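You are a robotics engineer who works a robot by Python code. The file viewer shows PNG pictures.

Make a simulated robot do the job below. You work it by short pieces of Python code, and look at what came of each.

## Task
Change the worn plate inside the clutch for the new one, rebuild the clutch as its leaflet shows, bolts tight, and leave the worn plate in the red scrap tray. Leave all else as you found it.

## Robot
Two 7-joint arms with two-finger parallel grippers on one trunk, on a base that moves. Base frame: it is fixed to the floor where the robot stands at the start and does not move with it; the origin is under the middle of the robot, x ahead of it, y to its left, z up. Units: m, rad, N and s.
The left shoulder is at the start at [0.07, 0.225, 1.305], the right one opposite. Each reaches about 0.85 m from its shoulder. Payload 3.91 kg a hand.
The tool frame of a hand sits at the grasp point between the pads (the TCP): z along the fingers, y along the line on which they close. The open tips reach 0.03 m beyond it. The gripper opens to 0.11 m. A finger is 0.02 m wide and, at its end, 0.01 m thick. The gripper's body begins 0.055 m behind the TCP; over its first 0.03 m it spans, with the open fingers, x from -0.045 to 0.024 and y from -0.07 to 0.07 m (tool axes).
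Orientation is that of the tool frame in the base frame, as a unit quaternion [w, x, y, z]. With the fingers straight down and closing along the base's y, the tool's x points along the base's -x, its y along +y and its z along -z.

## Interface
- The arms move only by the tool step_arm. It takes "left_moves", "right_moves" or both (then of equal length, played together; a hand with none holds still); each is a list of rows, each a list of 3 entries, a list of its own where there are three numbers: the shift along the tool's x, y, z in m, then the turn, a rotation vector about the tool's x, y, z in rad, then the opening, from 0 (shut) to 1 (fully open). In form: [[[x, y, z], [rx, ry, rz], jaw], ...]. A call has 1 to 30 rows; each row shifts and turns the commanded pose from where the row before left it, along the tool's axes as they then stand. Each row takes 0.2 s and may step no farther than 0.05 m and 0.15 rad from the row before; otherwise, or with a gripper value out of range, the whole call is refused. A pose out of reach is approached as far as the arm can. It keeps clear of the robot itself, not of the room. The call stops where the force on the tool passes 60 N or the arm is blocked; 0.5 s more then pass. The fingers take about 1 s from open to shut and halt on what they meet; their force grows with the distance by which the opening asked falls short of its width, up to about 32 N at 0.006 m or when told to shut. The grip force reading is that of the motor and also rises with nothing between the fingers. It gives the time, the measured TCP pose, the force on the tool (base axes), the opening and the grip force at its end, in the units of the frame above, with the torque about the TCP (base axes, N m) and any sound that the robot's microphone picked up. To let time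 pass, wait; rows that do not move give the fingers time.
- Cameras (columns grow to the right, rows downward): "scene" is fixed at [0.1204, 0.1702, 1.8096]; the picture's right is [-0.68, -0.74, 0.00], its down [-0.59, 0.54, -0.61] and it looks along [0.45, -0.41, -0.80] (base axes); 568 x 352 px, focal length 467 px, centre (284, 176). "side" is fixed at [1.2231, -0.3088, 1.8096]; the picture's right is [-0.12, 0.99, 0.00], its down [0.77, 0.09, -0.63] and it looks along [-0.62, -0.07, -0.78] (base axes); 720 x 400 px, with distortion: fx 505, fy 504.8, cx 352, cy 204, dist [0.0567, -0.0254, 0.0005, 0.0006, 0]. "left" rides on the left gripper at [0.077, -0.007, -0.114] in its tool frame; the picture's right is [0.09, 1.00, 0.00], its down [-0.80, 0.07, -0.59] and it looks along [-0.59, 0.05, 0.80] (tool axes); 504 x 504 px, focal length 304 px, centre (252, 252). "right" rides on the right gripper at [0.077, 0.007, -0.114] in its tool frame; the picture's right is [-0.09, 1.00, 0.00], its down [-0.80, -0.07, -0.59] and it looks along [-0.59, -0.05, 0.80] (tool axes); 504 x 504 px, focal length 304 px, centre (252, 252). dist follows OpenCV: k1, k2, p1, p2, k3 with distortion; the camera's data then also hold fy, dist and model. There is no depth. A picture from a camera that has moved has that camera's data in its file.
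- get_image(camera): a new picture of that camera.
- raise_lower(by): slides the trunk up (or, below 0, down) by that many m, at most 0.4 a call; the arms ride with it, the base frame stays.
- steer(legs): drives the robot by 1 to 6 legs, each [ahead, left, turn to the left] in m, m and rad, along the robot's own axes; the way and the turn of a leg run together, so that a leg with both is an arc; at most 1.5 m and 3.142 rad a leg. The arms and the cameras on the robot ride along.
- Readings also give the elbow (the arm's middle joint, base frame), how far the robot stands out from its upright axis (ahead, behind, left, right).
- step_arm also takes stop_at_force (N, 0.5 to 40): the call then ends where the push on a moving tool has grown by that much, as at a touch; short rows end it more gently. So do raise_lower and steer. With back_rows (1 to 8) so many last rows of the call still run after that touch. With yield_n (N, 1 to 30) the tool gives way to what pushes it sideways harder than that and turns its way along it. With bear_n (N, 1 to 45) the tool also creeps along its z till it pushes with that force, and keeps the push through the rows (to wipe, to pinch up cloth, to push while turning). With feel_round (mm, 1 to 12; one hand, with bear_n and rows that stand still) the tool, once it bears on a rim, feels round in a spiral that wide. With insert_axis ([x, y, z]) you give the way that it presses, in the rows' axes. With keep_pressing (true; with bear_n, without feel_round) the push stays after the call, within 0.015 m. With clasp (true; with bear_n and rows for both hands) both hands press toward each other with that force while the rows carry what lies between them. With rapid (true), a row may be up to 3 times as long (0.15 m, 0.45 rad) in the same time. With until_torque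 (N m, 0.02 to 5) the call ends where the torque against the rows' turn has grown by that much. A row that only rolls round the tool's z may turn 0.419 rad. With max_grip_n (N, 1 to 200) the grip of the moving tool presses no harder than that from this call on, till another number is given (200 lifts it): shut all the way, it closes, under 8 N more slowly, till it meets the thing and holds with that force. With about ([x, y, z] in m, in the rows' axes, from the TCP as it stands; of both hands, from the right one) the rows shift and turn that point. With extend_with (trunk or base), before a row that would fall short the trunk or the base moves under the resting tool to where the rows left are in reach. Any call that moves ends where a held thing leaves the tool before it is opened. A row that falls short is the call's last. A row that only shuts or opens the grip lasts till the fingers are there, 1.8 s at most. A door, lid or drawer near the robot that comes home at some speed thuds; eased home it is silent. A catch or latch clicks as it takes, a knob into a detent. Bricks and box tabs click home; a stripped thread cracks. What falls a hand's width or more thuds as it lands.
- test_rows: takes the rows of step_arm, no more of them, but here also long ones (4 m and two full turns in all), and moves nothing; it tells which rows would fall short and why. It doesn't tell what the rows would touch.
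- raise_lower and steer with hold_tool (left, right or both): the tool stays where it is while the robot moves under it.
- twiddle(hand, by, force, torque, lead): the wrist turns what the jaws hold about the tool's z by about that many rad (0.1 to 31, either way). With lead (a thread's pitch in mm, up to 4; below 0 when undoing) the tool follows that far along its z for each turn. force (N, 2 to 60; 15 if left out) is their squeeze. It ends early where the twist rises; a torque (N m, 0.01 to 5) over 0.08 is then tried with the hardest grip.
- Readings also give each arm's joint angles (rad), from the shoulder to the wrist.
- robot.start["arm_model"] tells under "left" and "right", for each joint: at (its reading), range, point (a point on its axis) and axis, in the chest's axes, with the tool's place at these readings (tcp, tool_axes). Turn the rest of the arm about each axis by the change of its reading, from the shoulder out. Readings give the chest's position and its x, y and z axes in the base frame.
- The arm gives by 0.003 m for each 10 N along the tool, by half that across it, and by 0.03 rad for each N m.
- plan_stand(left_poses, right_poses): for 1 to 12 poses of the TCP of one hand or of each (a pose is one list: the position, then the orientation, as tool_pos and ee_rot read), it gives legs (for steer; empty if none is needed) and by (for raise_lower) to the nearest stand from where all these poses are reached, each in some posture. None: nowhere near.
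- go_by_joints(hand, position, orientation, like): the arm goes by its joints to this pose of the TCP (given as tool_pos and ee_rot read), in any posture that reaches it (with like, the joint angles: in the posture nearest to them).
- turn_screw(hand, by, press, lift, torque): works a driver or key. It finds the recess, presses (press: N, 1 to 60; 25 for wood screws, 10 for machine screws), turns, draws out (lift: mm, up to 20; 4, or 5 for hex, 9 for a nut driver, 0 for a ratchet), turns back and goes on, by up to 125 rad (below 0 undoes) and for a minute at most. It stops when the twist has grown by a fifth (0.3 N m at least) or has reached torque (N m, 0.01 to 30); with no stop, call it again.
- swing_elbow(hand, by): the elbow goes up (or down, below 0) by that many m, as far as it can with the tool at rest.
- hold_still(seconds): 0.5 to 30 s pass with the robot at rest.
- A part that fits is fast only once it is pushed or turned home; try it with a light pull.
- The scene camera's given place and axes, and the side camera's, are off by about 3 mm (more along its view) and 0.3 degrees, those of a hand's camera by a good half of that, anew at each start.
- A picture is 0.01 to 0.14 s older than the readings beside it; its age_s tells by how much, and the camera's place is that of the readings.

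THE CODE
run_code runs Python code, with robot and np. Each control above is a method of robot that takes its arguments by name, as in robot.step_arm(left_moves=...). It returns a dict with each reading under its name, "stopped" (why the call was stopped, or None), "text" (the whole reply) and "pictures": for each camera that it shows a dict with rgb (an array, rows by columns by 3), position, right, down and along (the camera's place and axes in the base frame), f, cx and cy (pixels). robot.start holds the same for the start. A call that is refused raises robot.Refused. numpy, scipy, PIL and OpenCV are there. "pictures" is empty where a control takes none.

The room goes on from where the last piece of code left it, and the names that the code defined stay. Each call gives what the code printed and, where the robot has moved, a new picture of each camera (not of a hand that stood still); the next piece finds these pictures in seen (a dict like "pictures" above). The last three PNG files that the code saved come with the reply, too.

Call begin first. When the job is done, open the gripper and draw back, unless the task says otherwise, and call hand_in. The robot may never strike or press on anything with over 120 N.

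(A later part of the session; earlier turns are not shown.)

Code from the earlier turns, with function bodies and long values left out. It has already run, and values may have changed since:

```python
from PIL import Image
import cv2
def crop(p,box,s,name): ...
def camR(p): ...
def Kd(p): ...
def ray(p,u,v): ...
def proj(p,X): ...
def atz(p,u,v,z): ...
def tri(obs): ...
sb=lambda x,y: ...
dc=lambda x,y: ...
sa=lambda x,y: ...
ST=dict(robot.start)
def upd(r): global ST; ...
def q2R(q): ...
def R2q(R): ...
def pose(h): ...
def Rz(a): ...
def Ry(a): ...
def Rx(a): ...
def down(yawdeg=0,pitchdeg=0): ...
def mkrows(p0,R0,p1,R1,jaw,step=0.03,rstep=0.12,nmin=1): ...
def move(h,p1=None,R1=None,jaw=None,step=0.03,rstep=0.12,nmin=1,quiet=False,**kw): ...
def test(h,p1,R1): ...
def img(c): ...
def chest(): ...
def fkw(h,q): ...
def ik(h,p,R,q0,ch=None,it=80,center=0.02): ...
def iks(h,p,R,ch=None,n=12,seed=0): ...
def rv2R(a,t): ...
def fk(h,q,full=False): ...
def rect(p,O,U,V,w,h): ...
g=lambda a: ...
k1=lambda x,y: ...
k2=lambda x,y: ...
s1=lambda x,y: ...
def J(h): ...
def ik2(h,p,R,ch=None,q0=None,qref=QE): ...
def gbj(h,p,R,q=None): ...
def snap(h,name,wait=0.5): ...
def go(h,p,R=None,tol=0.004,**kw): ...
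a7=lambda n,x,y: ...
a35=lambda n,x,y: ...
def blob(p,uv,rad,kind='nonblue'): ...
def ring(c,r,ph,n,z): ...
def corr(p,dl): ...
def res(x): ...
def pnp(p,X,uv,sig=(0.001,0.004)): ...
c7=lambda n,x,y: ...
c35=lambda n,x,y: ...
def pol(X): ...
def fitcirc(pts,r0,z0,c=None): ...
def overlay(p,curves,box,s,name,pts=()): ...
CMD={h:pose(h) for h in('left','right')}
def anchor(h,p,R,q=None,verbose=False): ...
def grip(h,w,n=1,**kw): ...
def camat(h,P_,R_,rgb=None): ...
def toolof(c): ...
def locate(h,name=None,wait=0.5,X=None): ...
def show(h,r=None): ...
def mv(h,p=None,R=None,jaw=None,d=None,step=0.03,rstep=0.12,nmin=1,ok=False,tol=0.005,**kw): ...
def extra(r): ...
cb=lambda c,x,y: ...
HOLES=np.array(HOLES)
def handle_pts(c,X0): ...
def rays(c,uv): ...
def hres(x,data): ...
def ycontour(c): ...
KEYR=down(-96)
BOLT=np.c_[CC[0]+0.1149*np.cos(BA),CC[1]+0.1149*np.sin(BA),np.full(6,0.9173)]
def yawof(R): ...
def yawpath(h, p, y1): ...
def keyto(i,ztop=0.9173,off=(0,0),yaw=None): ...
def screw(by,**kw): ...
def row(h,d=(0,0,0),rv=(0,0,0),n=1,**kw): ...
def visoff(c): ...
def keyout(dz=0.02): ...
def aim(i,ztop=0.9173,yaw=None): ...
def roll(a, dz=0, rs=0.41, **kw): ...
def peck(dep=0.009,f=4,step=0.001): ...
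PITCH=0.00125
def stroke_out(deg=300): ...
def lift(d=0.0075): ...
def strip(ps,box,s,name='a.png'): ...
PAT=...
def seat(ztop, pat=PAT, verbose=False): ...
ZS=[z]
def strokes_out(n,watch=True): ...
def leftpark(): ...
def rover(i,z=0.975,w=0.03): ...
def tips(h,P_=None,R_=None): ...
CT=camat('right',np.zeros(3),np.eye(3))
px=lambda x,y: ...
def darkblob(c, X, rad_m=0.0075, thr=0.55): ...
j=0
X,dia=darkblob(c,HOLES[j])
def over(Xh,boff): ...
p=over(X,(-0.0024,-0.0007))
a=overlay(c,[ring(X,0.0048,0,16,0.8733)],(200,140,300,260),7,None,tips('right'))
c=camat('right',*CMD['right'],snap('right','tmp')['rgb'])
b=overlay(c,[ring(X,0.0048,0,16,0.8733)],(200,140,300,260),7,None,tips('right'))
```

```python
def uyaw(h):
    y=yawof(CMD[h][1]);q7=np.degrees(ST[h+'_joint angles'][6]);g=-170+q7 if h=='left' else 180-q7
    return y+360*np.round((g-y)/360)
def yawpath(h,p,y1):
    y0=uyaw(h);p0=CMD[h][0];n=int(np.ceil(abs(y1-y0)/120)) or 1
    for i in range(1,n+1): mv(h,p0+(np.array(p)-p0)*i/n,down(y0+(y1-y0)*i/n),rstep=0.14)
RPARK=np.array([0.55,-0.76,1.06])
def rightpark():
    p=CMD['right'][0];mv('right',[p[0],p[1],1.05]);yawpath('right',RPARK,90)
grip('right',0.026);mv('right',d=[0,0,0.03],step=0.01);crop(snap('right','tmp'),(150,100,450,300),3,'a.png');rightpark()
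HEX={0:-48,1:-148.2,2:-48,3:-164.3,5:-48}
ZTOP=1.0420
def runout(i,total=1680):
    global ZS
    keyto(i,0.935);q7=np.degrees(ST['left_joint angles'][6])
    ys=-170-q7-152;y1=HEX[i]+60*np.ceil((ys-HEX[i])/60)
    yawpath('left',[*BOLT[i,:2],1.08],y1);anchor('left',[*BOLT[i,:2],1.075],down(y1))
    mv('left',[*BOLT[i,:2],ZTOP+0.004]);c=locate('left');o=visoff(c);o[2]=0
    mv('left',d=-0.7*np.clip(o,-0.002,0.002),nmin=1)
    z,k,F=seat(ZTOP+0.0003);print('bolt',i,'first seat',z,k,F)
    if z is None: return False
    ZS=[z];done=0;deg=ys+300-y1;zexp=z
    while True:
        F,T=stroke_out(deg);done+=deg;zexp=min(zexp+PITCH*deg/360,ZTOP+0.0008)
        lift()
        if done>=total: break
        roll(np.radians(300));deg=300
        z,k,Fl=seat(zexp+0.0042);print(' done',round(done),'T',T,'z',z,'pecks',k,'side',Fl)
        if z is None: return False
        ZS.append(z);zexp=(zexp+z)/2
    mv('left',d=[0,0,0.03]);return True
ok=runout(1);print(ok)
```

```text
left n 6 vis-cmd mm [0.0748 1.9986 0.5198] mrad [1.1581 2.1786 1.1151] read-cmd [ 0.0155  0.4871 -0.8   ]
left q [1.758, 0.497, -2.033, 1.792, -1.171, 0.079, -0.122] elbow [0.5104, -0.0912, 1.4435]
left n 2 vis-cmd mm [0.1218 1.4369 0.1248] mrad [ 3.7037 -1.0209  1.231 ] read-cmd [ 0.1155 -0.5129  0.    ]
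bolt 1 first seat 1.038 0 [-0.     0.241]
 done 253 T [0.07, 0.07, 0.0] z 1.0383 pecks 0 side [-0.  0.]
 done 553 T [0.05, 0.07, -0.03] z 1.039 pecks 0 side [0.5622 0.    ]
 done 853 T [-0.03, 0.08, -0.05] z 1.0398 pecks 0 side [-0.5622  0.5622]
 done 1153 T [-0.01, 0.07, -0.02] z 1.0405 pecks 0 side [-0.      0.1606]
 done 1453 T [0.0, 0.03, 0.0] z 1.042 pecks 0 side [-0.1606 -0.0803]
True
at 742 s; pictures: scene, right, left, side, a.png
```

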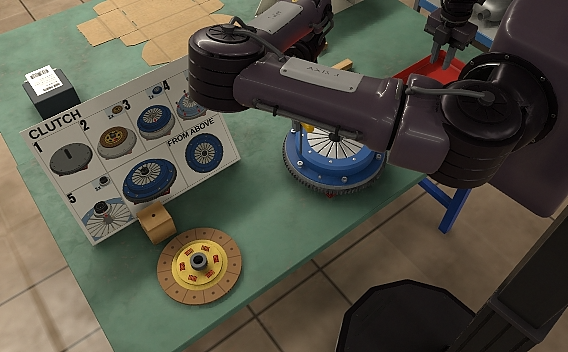

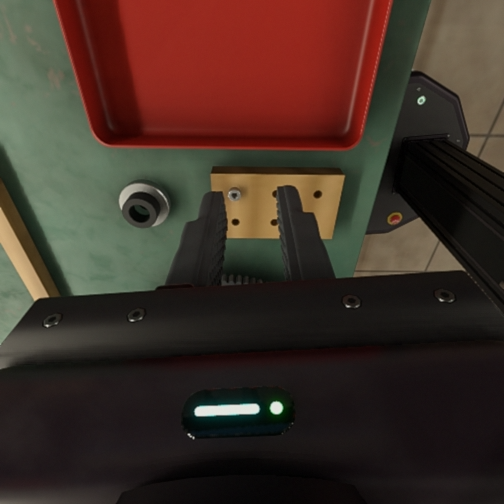

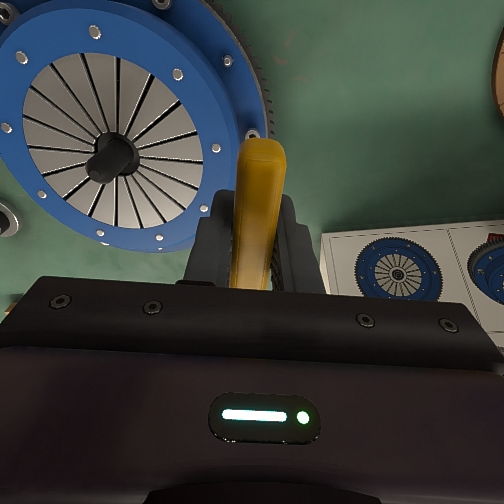

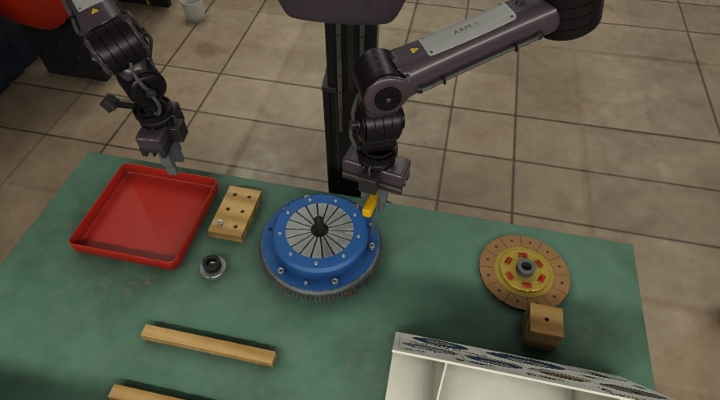

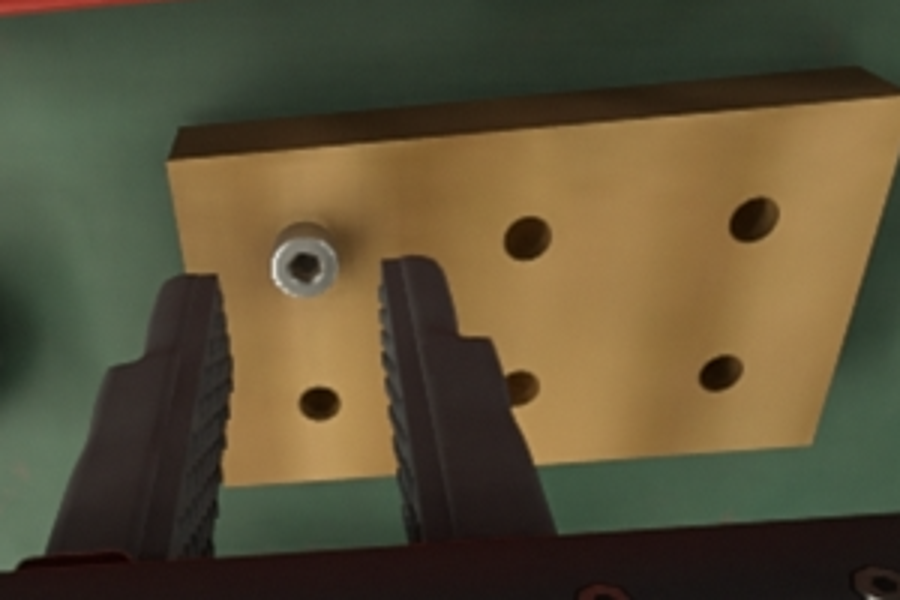

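```python
for i in (3,0):
    ok=runout(i,1650);print(ok)
    if not ok: break
```

```text
left n 4 vis-cmd mm [0.0734 0.6056 0.4637] mrad [2.7697 0.3839 2.2427] read-cmd [-0.3759  1.2054 -0.2   ]
left q [1.775, 0.01, -1.969, 1.864, -1.136, 0.082, 0.438] elbow [0.537, -0.2373, 1.4516]
left n 4 vis-cmd mm [ 0.5957  0.3481 -0.029 ] mrad [-0.4429 -1.324   3.714 ] read-cmd [ 1.3241 -0.2946 -0.3   ]
bolt 3 first seat 1.0375 0 [0.3213 0.4016]
 done 297 T [-0.02, -0.08, 0.03] z 1.0387 pecks 0 side [ 1.0442 -0.4819]
 done 597 T [0.04, 0.06, 0.0] z 1.0401 pecks 0 side [ 0.4016 -0.4016]
 done 897 T [-0.02, -0.12, -0.01] z 1.0421 pecks 0 side [ 0.6426 -0.8032]
 done 1197 T [-0.07, -0.15, -0.05] z 1.0422 pecks 0 side [ 0.6426 -0.3213]
 done 1497 T [-0.08, -0.09, 0.01] z 1.042 pecks 0 side [0.1606 0.6426]
True
left n 4 vis-cmd mm [0.5857 0.8715 0.3398] mrad [ 1.7766 -0.5992 -1.822 ] read-cmd [-0.5681  0.1914 -1.    ]
left q [1.737, 0.147, -2.054, 1.265, -1.176, 0.29, -0.264] elbow [0.5384, -0.1975, 1.4277]
left n 3 vis-cmd mm [1.2755 1.3212 0.3709] mrad [ 3.2308 -4.1163  0.4092] read-cmd [-0.1681 -1.0086  0.2   ]
bolt 0 first seat 1.0366 0 [ 0.1606 -0.4016]
 done 281 T [0.03, 0.09, 0.0] z 1.0379 pecks 0 side [-0.241  -0.1606]
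 done 581 T [0.04, 0.11, -0.02] z 1.0393 pecks 0 side [-0.1606  0.4016]
 done 881 T [0.04, 0.04, 0.01] z 1.039 pecks 0 side [-0.3213 -0.1606]
 done 1181 T [0.02, 0.09, -0.01] z 1.042 pecks 0 side [-0.     -0.4819]
 done 1481 T [0.07, 0.1, -0.03] z 1.0423 pecks 0 side [0.0803 0.0803]
True
at 898 s; pictures: scene, left, side
```

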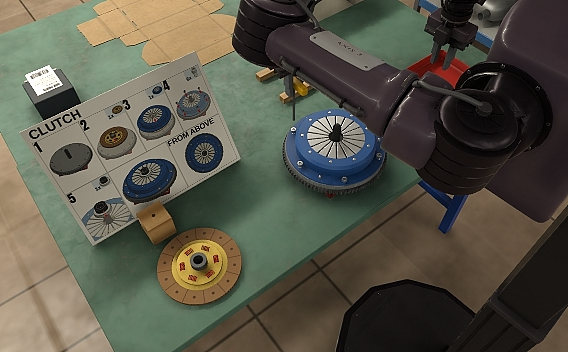

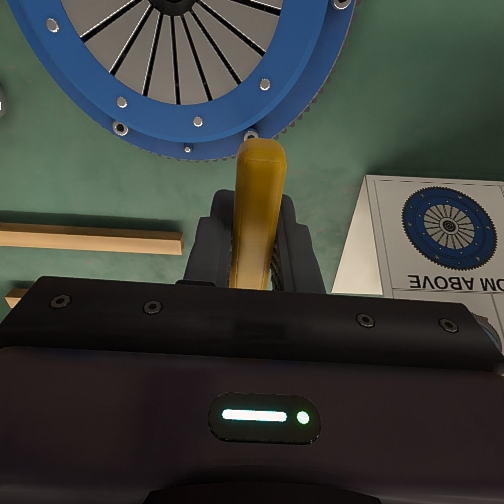

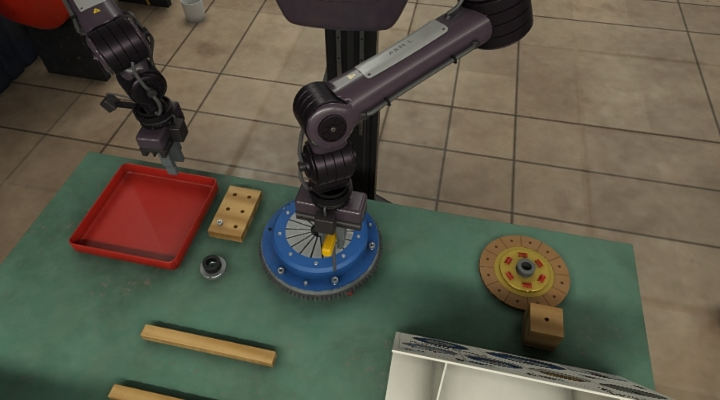

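```python
for i in (2,5):
    ok=runout(i,1650);print(ok)
    if not ok: break
if ok: leftpark()
```

```text
left n 4 vis-cmd mm [-0.7911  0.9149  0.5024] mrad [ 1.1086  2.152  -2.8731] read-cmd [-0.2884  0.7441  1.3   ]
left q [1.806, 0.389, -2.042, 2.105, -1.136, -0.002, 0.265] elbow [0.5184, -0.122, 1.4539]
left n 3 vis-cmd mm [0.2086 2.0459 0.1691] mrad [5.1935 0.7305 1.4609] read-cmd [-0.1884  1.7441 -0.5   ]
bolt 2 first seat 1.038 0 [-0.1606 -0.241 ]
 done 251 T [0.03, 0.06, 0.02] z 1.0374 pecks 0 side [-0.5622  0.4819]
 done 551 T [0.02, 0.07, -0.02] z 1.0386 pecks 0 side [0.1606 0.241 ]
 done 851 T [-0.01, 0.04, -0.03] z 1.0407 pecks 0 side [-0.      0.1606]
 done 1151 T [-0.01, -0.05, -0.01] z 1.0425 pecks 0 side [-0.0803  0.3213]
 done 1451 T [-0.04, 0.12, 0.01] z 1.0412 pecks 0 side [-0.     -0.0803]
True
left n 5 vis-cmd mm [0.6656 0.8396 0.1063] mrad [ 1.2516 -3.0059 -0.4436] read-cmd [ 0.3444  0.3528 -0.5   ]
left q [1.674, -0.183, -2.039, 0.979, -1.208, 0.346, -0.192] elbow [0.5315, -0.2942, 1.4162]
left n 4 vis-cmd mm [ 1.1009  0.9012 -0.1661] mrad [ 1.6399 -2.126  -0.6408] read-cmd [-0.3556  0.2528 -0.7   ]
bolt 5 first seat 1.0364 0 [-0.4016 -0.0803]
 done 277 T [0.08, 0.11, -0.02] z 1.0372 pecks 0 side [-0.0803  0.0803]
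 done 577 T [0.12, 0.1, 0.03] z 1.0381 pecks 0 side [0.241  0.1606]
 done 877 T [0.17, 0.06, -0.04] z 1.0392 pecks 0 side [0.1606 0.6426]
 done 1177 T [-0.05, 0.03, 0.01] z 1.0403 pecks 0 side [0.1606 0.    ]
 done 1477 T [0.04, 0.06, 0.0] z 1.0425 pecks 0 side [-0.4016  0.4819]
True
at 1058 s; pictures: scene, left, side
```

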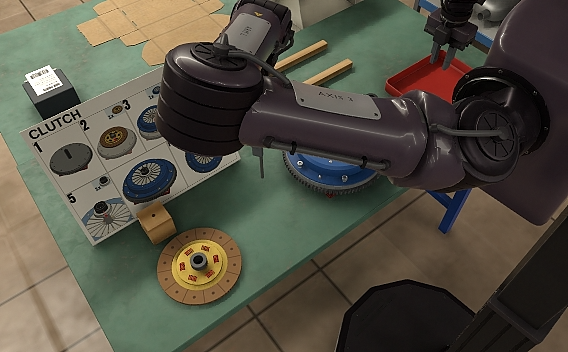

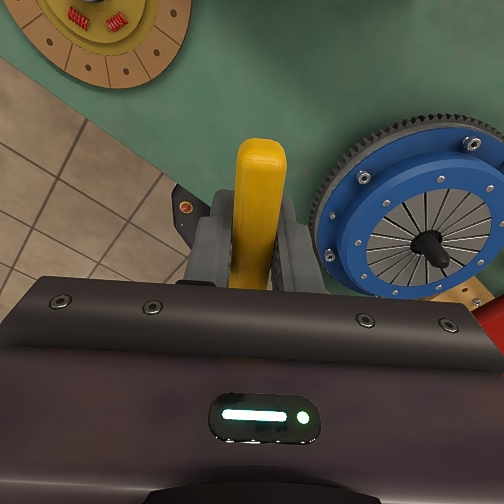

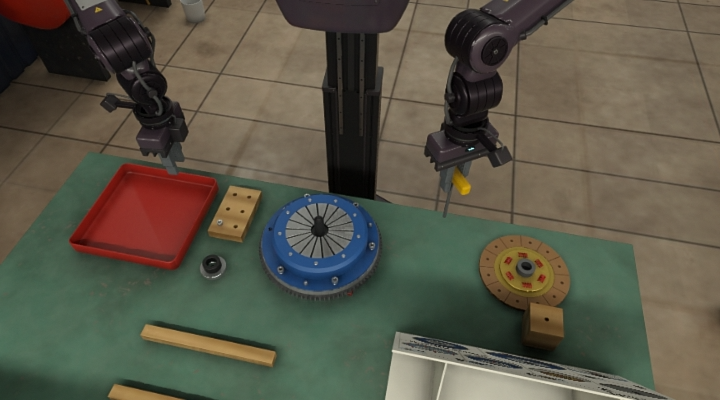

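```python
def findhead(c,X,search=0.004):
    s=0.0001;R=0.012;n=241;O=np.array(X,float)+[-R,-R,0]
    w=rect(c,O,np.array([2*R,0,0]),np.array([0,2*R,0]),n,n).astype('f4')[...,0]
    w=np.log(np.minimum(w,np.percentile(w[80:161,80:161],70))+8)
    yy,xx=np.mgrid[-62:63,-62:63];r=np.hypot(xx,yy)*s
    k=((r>0.0038)&(r<0.0058)).astype('f4');k/=k.sum();d=(r<0.003).astype('f4');d/=d.sum()
    sc=cv2.filter2D(w,-1,k-d);m=int(search/s);sub=sc[120-m:121+m,120-m:121+m]
    iy,ix=np.unravel_index(sub.argmax(),sub.shape)
    return np.array(X,float)+[(ix-m)*s,(iy-m)*s,0],float(sub.max())
def rcam(wait=0.5): return camat('right',*CMD['right'],snap('right','tmp',wait)['rgb'])
def intool(X,h='right'): P_,R_=CMD[h];return R_.T@(np.array(X)-P_)
BOFF=None
def pickbolt(X,ztop,xoff,zg):
    # X: where the head is thought to be; the hand hovers 35 mm above the grip height
    global BOFF
    ims=[]
    grip('right',0.026)
    c=rcam();H,sc=findhead(c,[X[0],X[1],ztop]);print('hover: head',intool(H)[:2]*1e3,round(sc,2))
    p=over(H,(xoff,-0.0007))
    r=mv('right',[*p[:2],zg+0.012],step=0.01,stop_at_force=4,ok=True)
    if not r['stopped']: r=mv('right',[*p[:2],zg],stop_at_force=4,step=0.003,ok=True)
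    if r['stopped'] and pose('right')[0][2]>zg+0.002: show('right');raise RuntimeError('touch')
    c=rcam();H,sc=findhead(c,H);t=intool(H);print('low: head',t*1e3,round(sc,2))
    ims.append(overlay(c,[ring(H,0.0065,0,16,ztop)],(215,180,285,245),6,None))
    if abs(t[1]+0.0007)>0.0003: mv('right',over(H,(t[0],-0.0007)),nmin=2)
    grip('right',0,max_grip_n=15);grip('right',0,n=2);show('right')
    if not 0.0105<ST['right_gripper_width']<0.0135: raise RuntimeError('width')
    r=mv('right',d=[0,0,0.03],stop_at_force=6,step=0.002,ok=True)
    if r['stopped']: show('right');raise RuntimeError('held')
    c=rcam();P_,R_=CMD['right'];H,sc=findhead(c,P_+R_@[t[0],-0.0007,t[2]],0.003);BOFF=intool(H);print('held: head',BOFF*1e3,round(sc,2),ST['right_gripper_width'])
    ims.append(overlay(c,[ring(H,0.0065,0,16,H[2])],(215,180,285,245),6,None))
    return ims
def stow(j):
    ims=[];p=CMD['right'][0]
    mv('right',[p[0],p[1],1.05]);yawpath('right',[*HOLES[j,:2],1.05],84.45)
    anchor('right',[*HOLES[j,:2],0.98],down(84.45));mv('right',[*HOLES[j,:2],0.935])
    c=rcam();X,dia=darkblob(c,HOLES[j]);print('hole',(X-HOLES[j])*1e3,dia)
    if not 0.0085<dia<0.0105: raise RuntimeError('hole')
    p=over(X,BOFF);mv('right',[*p[:2],0.921],step=0.005)
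    c=rcam();ims.append(overlay(c,[ring(X,0.0048,0,16,0.8733)],(215,180,285,245),6,None))
    r=mv('right',[*p[:2],0.9035],step=0.001,stop_at_force=3,ok=True);show('right')
    if pose('right')[0][2]>0.9065: return ims,False
    grip('right',0.026);mv('right',d=[0,0,0.03],step=0.01)
    c=rcam();ims.append(overlay(c,[],(215,150,285,215),6,None))
    return ims,True
def save(ims,name='a.png',cols=4):
    ims=[(255*(i/255.)**0.7).astype('u1') for i in ims]
    while len(ims)%cols and len(ims)>cols: ims.append(ims[0]*0)
    Image.fromarray(np.vstack([np.hstack(ims[k:k+cols]) for k in range(0,len(ims),cols)])).save(name)
mv('left',[0.58,-0.08,1.135])
c=rover(5,w=None);ims=pickbolt(BOLT[5],0.9223,-0.001,0.9425);save(ims)
```

```text
right n 1 vis-cmd mm [-0.  0.  0.] mrad [-0. -0. -0.] read-cmd [1.2444 0.7528 0.6   ]
hover: head [-0.5576  1.6276] 0.75
low: head [-1.7441 -1.3973 20.2   ] 0.52
right t 1071.9 [ 0.7064 -0.5188  0.9434] z [-0.005 -0.003] yaw 144.6 F [-1.0, -0.7, -0.1] T [0.0, 0.02, -0.01] w 0.0126 g 14.9 stop 
held: head [-1.2909 -1.2697 20.2   ] 0.43 0.0126
at 1077 s; pictures: scene, right, left, side, a.png
```

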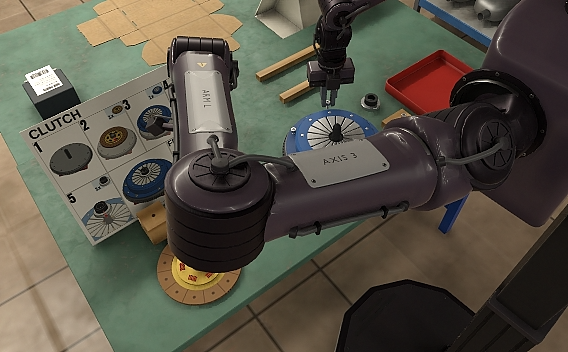

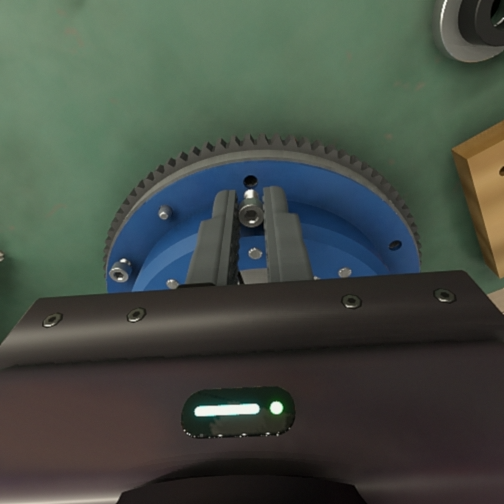

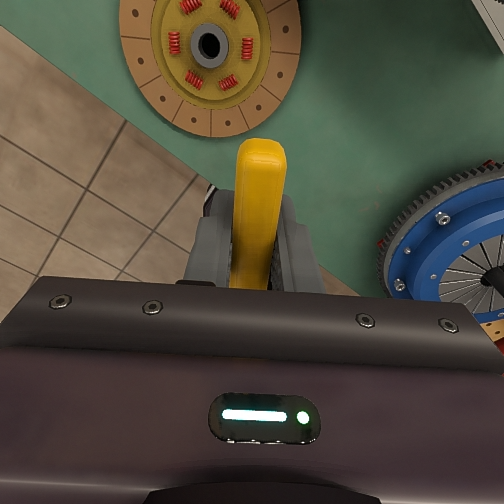

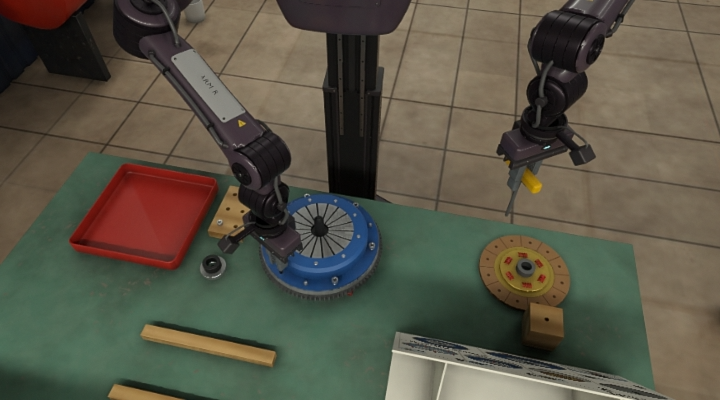

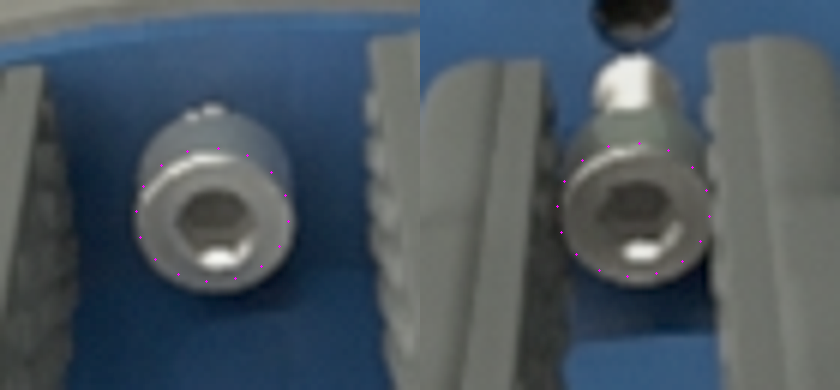

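```python
def fixoff():
    global BOFF
    BOFF=np.array([BOFF[0]-0.0005,-0.0009,BOFF[2]])
fixoff();a,ok=stow(3);ims=a
if ok:
    c=rover(0,w=None);ims+=pickbolt(BOLT[0],0.9223,-0.001,0.9425)
save(ims)
```

```text
hole [-0.1839  0.2006  0.    ] 0.009261992999702148
right t 1088.3 [ 0.5759 -0.6576  0.903 ] z [-0.    -0.003] yaw 84.5 F [-0.3, -0.6, -0.1] T [0.0, 0.0, -0.01] w 0.0126 g 14.0 stop 
right n 0 vis-cmd mm [-0. -0. -0.] mrad [ 0. -0. -0.] read-cmd [1.1319 0.9914 0.4   ]
hover: head [-1.68  -0.654] 0.65
low: head [-1.9352 -0.576  20.2   ] 0.53
right t 1104.8 [ 0.7186 -0.4046  0.9431] z [-0.005 -0.005] yaw -155.5 F [0.1, -1.7, -0.5] T [-0.02, -0.04, 0.03] w 0.0127 g 14.4 stop 
held: head [-3.0607 -0.8822 20.2   ] 0.51 0.0127
at 1109 s; pictures: scene, right, side, a.png
```

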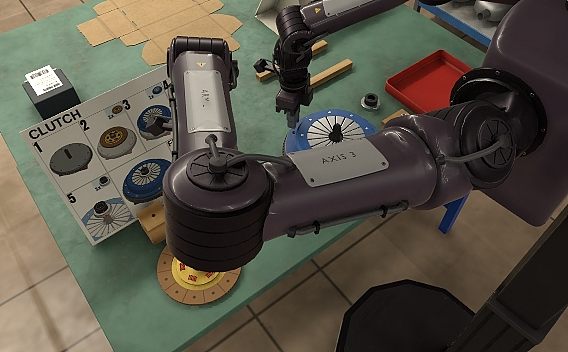

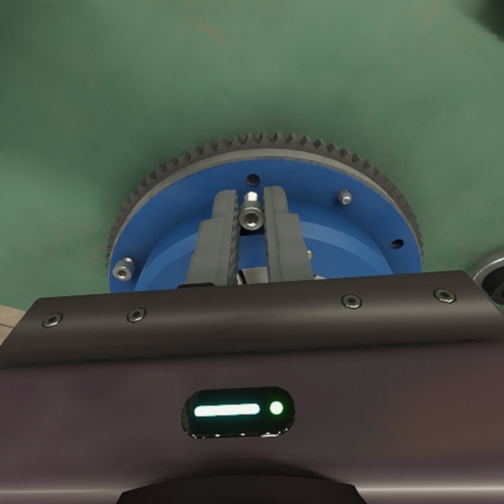

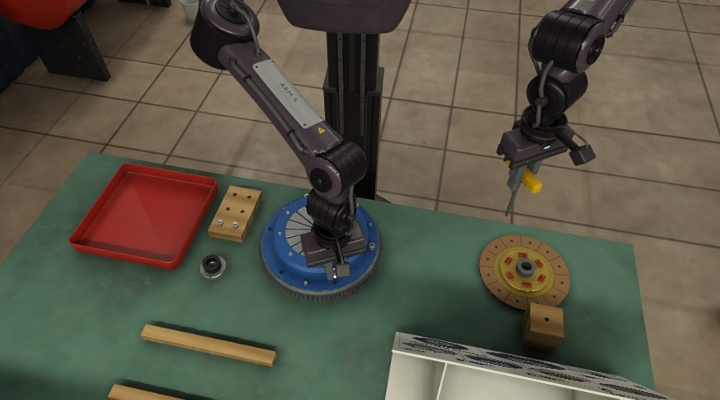

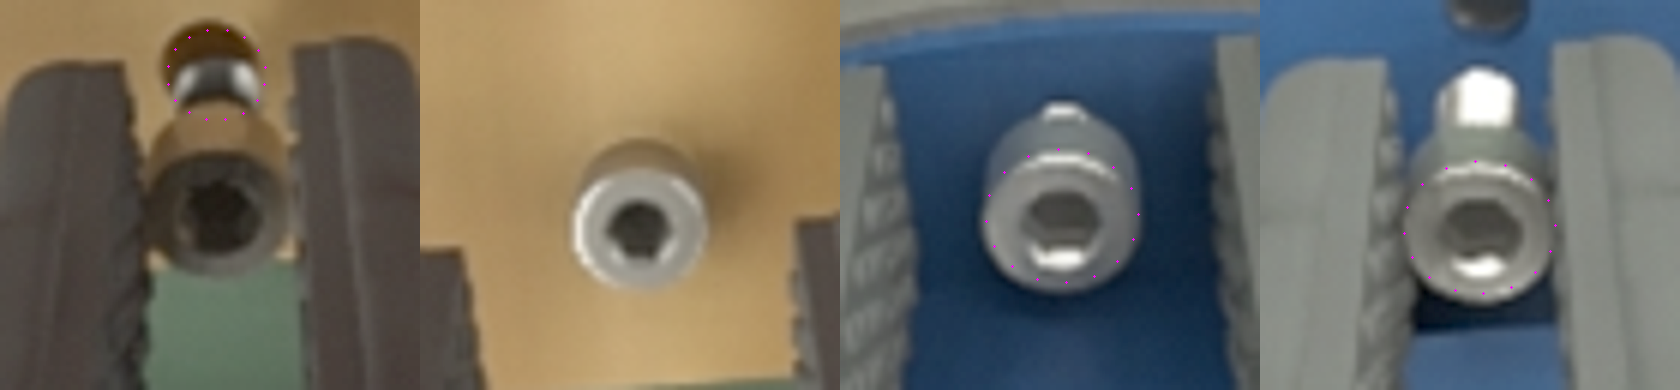

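```python
ims=[]
fixoff();a,ok=stow(1);ims+=a
for i,j in ((1,4),(2,2),(3,5)):
    if not ok: break
    c=rover(i,w=None);ims+=pickbolt(BOLT[i],0.9223,-0.001 if i in(3,) else 0.0005,0.9425)
    fixoff();a,ok=stow(j);ims+=a
print(ok);save([cv2.resize(i,None,fx=.6,fy=.6,interpolation=cv2.INTER_AREA) for i in ims],cols=6)
```

```text
hole [-0.2103 -0.4881  0.    ] 0.00931340131128703
right t 1122.4 [ 0.5273 -0.6906  0.9025] z [0. 0.] yaw 84.6 F [0.3, 0.1, 0.2] T [0.02, 0.05, 0.01] w 0.0127 g 14.5 stop 
right n 0 vis-cmd mm [0. 0. 0.] mrad [0. 0. 0.] read-cmd [ 0.7155 -0.9129  0.3   ]
hover: head [ 1.1557 -0.5142] 1.03
low: head [ 0.3521 -1.188  20.2   ] 0.6
right t 1138.3 [ 0.6245 -0.3387  0.9431] z [-0.003  0.006] yaw 84.7 F [-0.8, 0.7, 3.0] T [-0.01, 0.0, -0.01] w 0.0121 g 14.2 stop 
held: head [ 0.4516 -0.7097 20.2   ] 0.55 0.0121
hole [0.8097 0.8037 0.    ] 0.00992957638801521
right t 1154.8 [ 0.5313 -0.6515  0.9034] z [-0.003  0.006] yaw 84.7 F [0.3, 0.6, -0.7] T [-0.02, -0.02, 0.02] w 0.0121 g 14.5 stop 
right n 2 vis-cmd mm [-0.1927 -0.025  -0.9854] mrad [-1.2543  0.6195 -2.5955] read-cmd [ 0.3116 -0.1559  0.1   ]
hover: head [-0.0697  0.4185] 0.96
low: head [-0.1975 -0.8161 20.2   ] 0.86
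right t 1171.0 [ 0.5195 -0.3859  0.9436] z [-0.004 -0.005] yaw 144.5 F [0.6, 1.3, 2.4] T [0.04, -0.05, 0.01] w 0.012 g 12.8 stop 
held: head [ 0.5697 -1.0024 20.2   ] 0.68 0.012
hole [-0.4163 -0.4963  0.    ] 0.00931340131128703
right t 1189.8 [ 0.4829 -0.6838  0.9033] z [0.    0.003] yaw 84.6 F [-0.2, -0.5, 0.2] T [0.03, -0.01, -0.04] w 0.012 g 12.8 stop 
right n 0 vis-cmd mm [-0. -0. -0.] mrad [ 0. -0. -0.] read-cmd [ 0.0241 -0.4946 -1.3   ]
hover: head [ 0.1243 -1.4814] 0.88
low: head [-1.8608  0.2268 20.2   ] 0.98
right t 1207.1 [ 0.5088 -0.4981  0.9435] z [0.002 0.   ] yaw -155.9 F [-1.4, 0.7, -1.1] T [-0.04, 0.05, 0.03] w 0.012 g 12.1 stop 
held: head [-1.4635 -0.8489 20.2   ] 0.68 0.0119
hole [ 0.5021 -0.0123  0.    ] 0.009261992999702148
right t 1225.2 [ 0.4874 -0.6485  0.9029] z [-0.004  0.002] yaw 84.8 F [0.0, 0.0, 0.7] T [-0.01, 0.01, 0.01] w 0.0119 g 15.8 stop 
True
at 1228 s; pictures: scene, right, side, a.png
```

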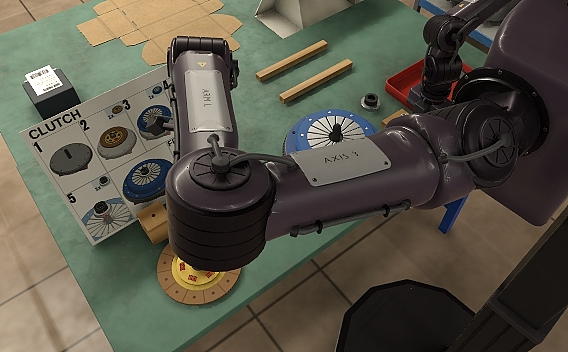

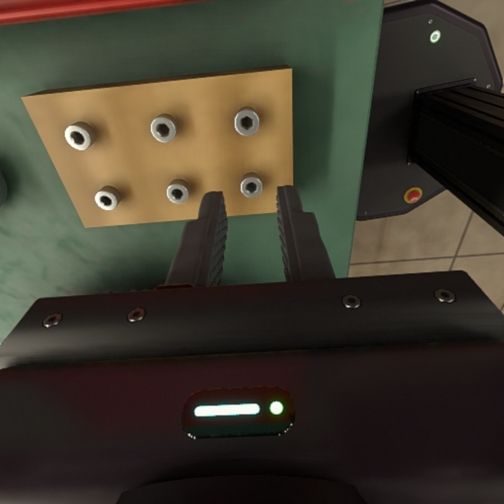

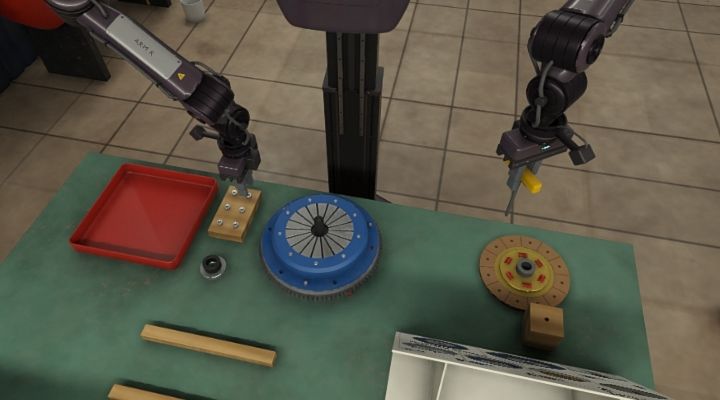

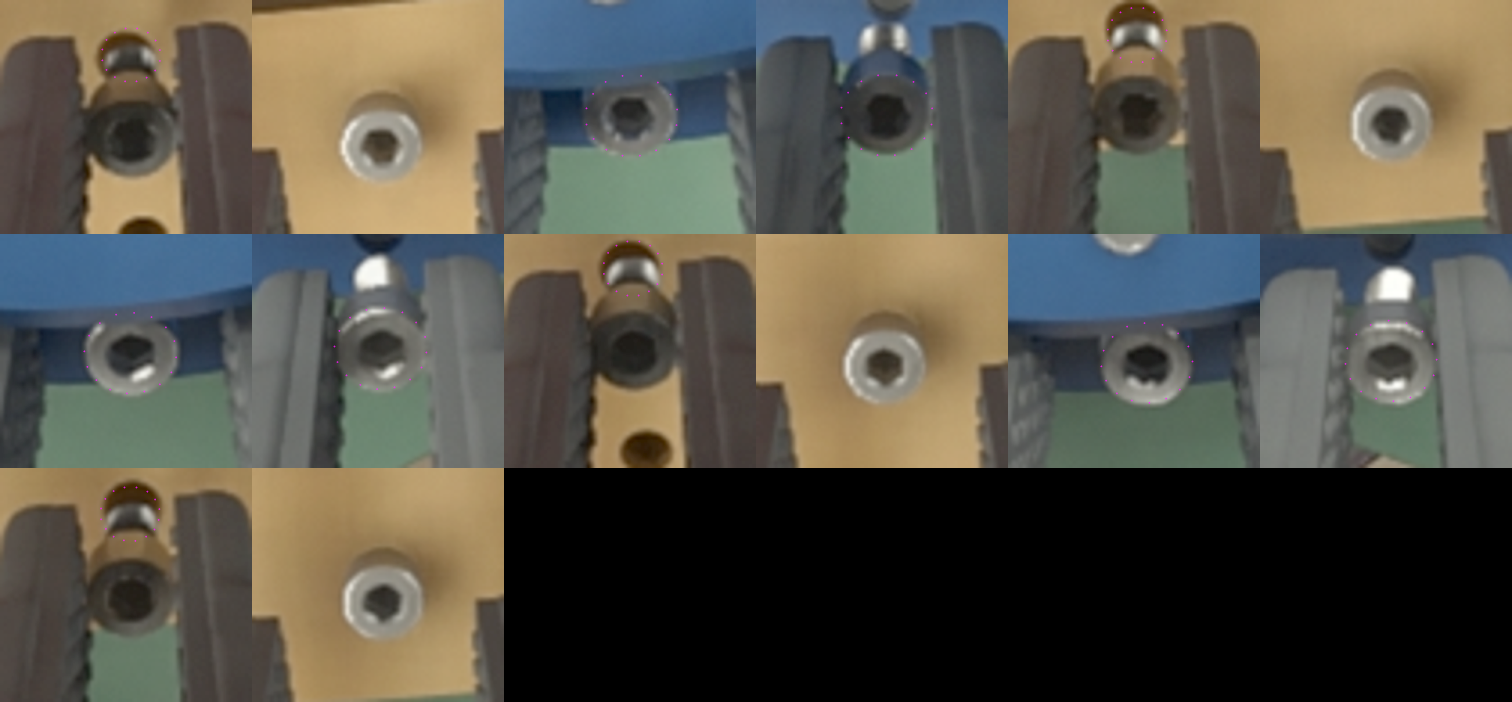

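```python
rightpark()
def lcam(wait=0.5): return camat('left',*CMD['left'],snap('left','tmp',wait)['rgb'])
def keyback():
    yawpath('left',[0.72,0.0,1.12],-96)
    anchor('left',[0.725,0.009,1.09],KEYR);mv('left',[0.725,0.009,1.06])
    c=lcam();X,dia=darkblob(c,[0.7485,0.0072,0.9160]);print('hole',X,dia)
    overlay(c,[ring(X,0.0043,0,16,0.916)],(200,80,350,200),5,'a.png')
    mv('left',[*X[:2],1.05]);show('left')
    for o in PAT[:7]:
        mv('left',[X[0]+o[0]*1.2,X[1]+o[1]*1.2,1.045])
        r=mv('left',[X[0]+o[0]*1.2,X[1]+o[1]*1.2,1.03],step=0.001,stop_at_force=3,ok=True);show('left')
        if not r['stopped']: break
        mv('left',[*CMD['left'][0][:2],1.045])
    else: raise RuntimeError('no hole')
    r=mv('left',[*CMD['left'][0][:2],0.99],step=0.004,stop_at_force=5,ok=True)
    if not r['stopped']: r=mv('left',[*CMD['left'][0][:2],0.978],step=0.001,stop_at_force=3,ok=True)
    show('left')
keyback()
```

```text
hole None 0
Traceback (most recent call last):
  File "code62", line 19, in <module>
    keyback()
    ~~~~~~~^^
  File "code62", line 8, in keyback
    overlay(c,[ring(X,0.0043,0,16,0.916)],(200,80,350,200),5,'a.png')
               ~~~~^^^^^^^^^^^^^^^^^^^^^
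  File "code21", line 22, in ring
    a=ph+np.arange(n)*2*np.pi/n; return np.c_[c[0]+r*np.cos(a),c[1]+r*np.sin(a),np.full(n,z)]
                                              ~^^^
TypeError: 'NoneType' object is not subscriptable
at 1235 s; pictures: scene, right, left, side
```

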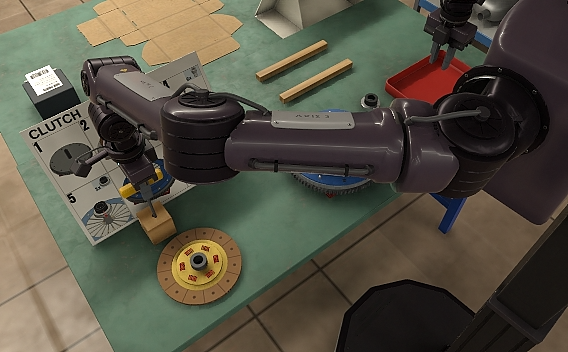

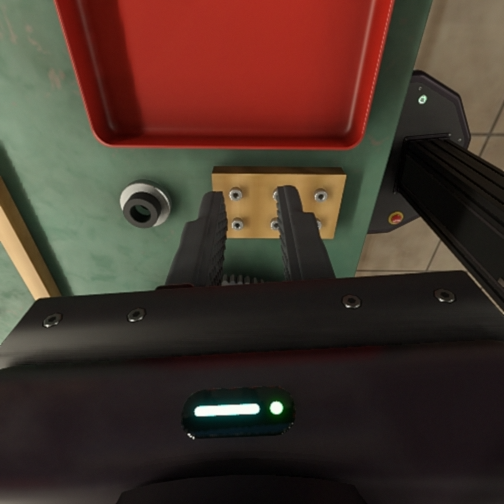

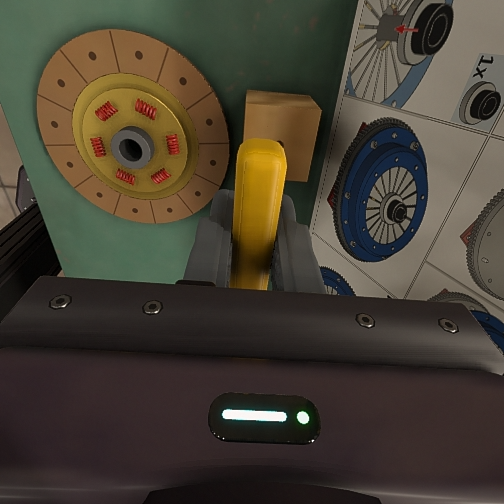

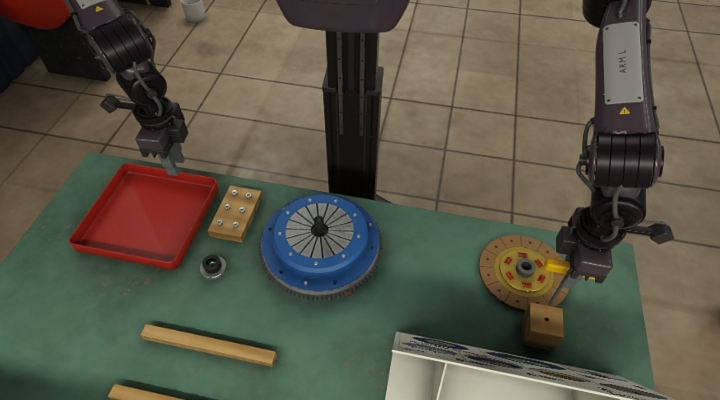

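```python
def keyback():
    yawpath('left',[0.74,-0.015,1.11],-96)
    anchor('left',[0.7455,-0.015,1.09],KEYR);mv('left',[0.7455,-0.015,1.06])
    c=lcam();X,dia=darkblob(c,[0.7485,0.0072,0.9160]);print('hole',X,dia)
    overlay(c,[ring(X,0.0043,0,16,0.916)],(200,60,350,180),5,'a.png')
    mv('left',[*X[:2],1.05]);show('left')
    for o in PAT[:7]:
        mv('left',[X[0]+o[0]*1.2,X[1]+o[1]*1.2,1.045])
        r=mv('left',[X[0]+o[0]*1.2,X[1]+o[1]*1.2,1.03],step=0.001,stop_at_force=3,ok=True);show('left')
        if not r['stopped']: break
        mv('left',[*CMD['left'][0][:2],1.045])
    else: raise RuntimeError('no hole')
    r=mv('left',[*CMD['left'][0][:2],0.99],step=0.004,stop_at_force=5,ok=True)
    if not r['stopped']: r=mv('left',[*CMD['left'][0][:2],0.978],step=0.001,stop_at_force=3,ok=True)
    show('left')
keyback()
```

```text
hole [0.748  0.0068 0.916 ] 0.008166144815976762
left t 1239.4 [0.7486 0.0067 1.0501] z [-0.004 -0.001] yaw -95.9 F [-0.3, 0.0, -0.6] T [0.0, 0.01, 0.01] w 0.0174 g 32.2 stop 
left t 1243.5 [0.748  0.0069 1.0296] z [-0.004 -0.001] yaw -95.9 F [-0.3, -0.4, -0.6] T [-0.03, 0.01, 0.0] w 0.0174 g 31.9 stop 
left t 1249.6 [0.7486 0.0071 0.9801] z [-0.004 -0.001] yaw -95.9 F [0.1, 0.2, 1.1] T [0.0, 0.0, 0.02] w 0.0174 g 31.9 stop stopped in row 13 (left hand): the force on the tool changed by as muc
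at 1250 s; pictures: scene, left, side, a.png
```

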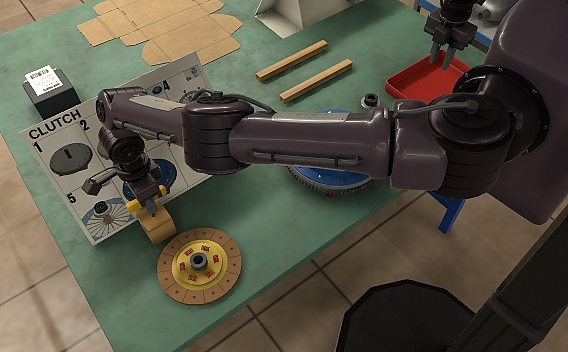

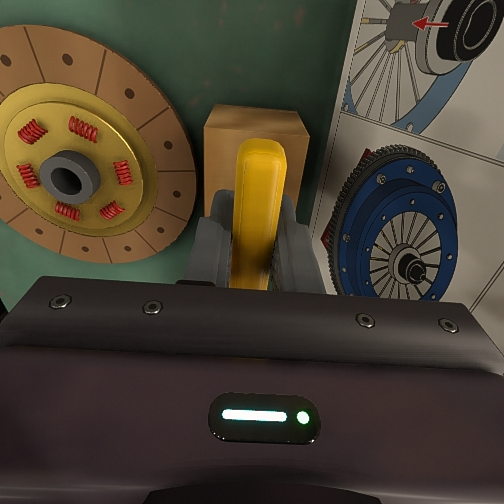

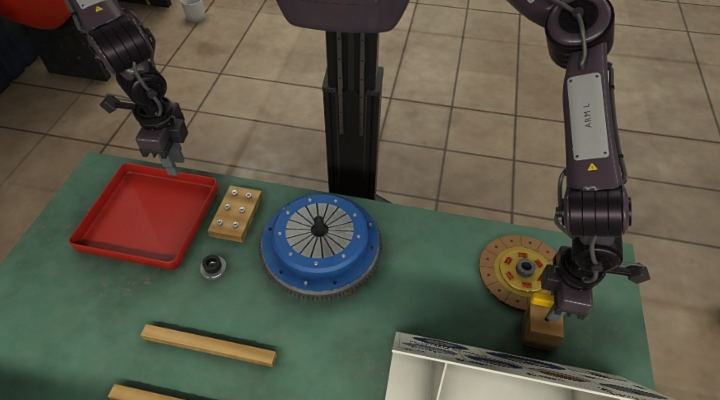

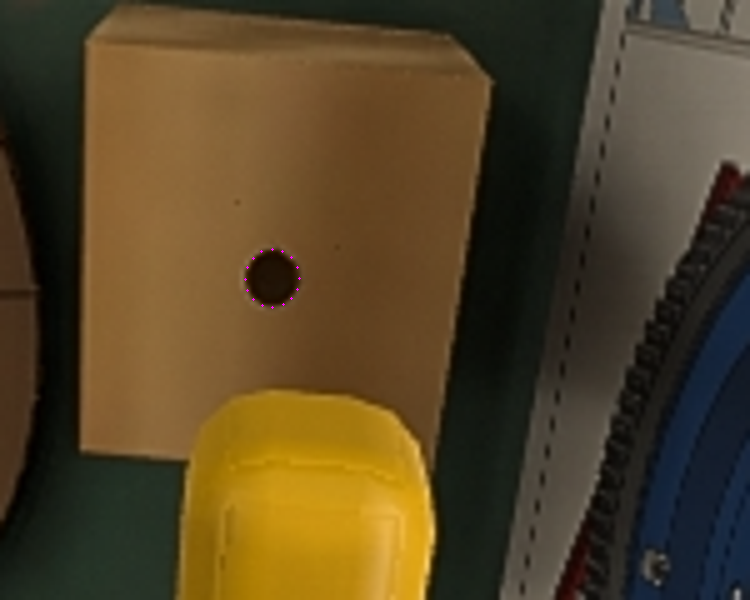

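```python
KEYP=CMD['left'][0].copy();print(KEYP)
grip('left',0.045);mv('left',d=[0,0,0.07]);mv('left',[0.62,-0.15,1.10],down(-96))
mv('right',[0.66,-0.70,1.10],jaw=1.0)
Rv=down(10,20);print(ik2('right',[0.82,-0.63,1.08],Rv))
mv('right',[0.82,-0.63,1.08],Rv);J('right');BA1=rcam()
mv('right',[0.78,-0.72,1.06],down(35,20));BA2=rcam()
crop(BA1,(50,0,450,290),3,'a.png');crop(BA2,(50,0,450,290),3,'b.png');D2=img('side');crop(D2,(60,140,400,400),4,'c.png')
```

```text
[0.748  0.0068 0.9801]
(array([ 1.5541,  0.5581, -1.7826,  1.2448, -1.0512, -0.1159,  2.0817]), 0.0, 0.41)
right q [1.567, 0.567, -1.796, 1.267, -1.047, -0.115, 2.094] elbow [0.504, -0.8135, 1.391]
at 1261 s; pictures: scene, right, left, side, a.png, b.png, c.png
```

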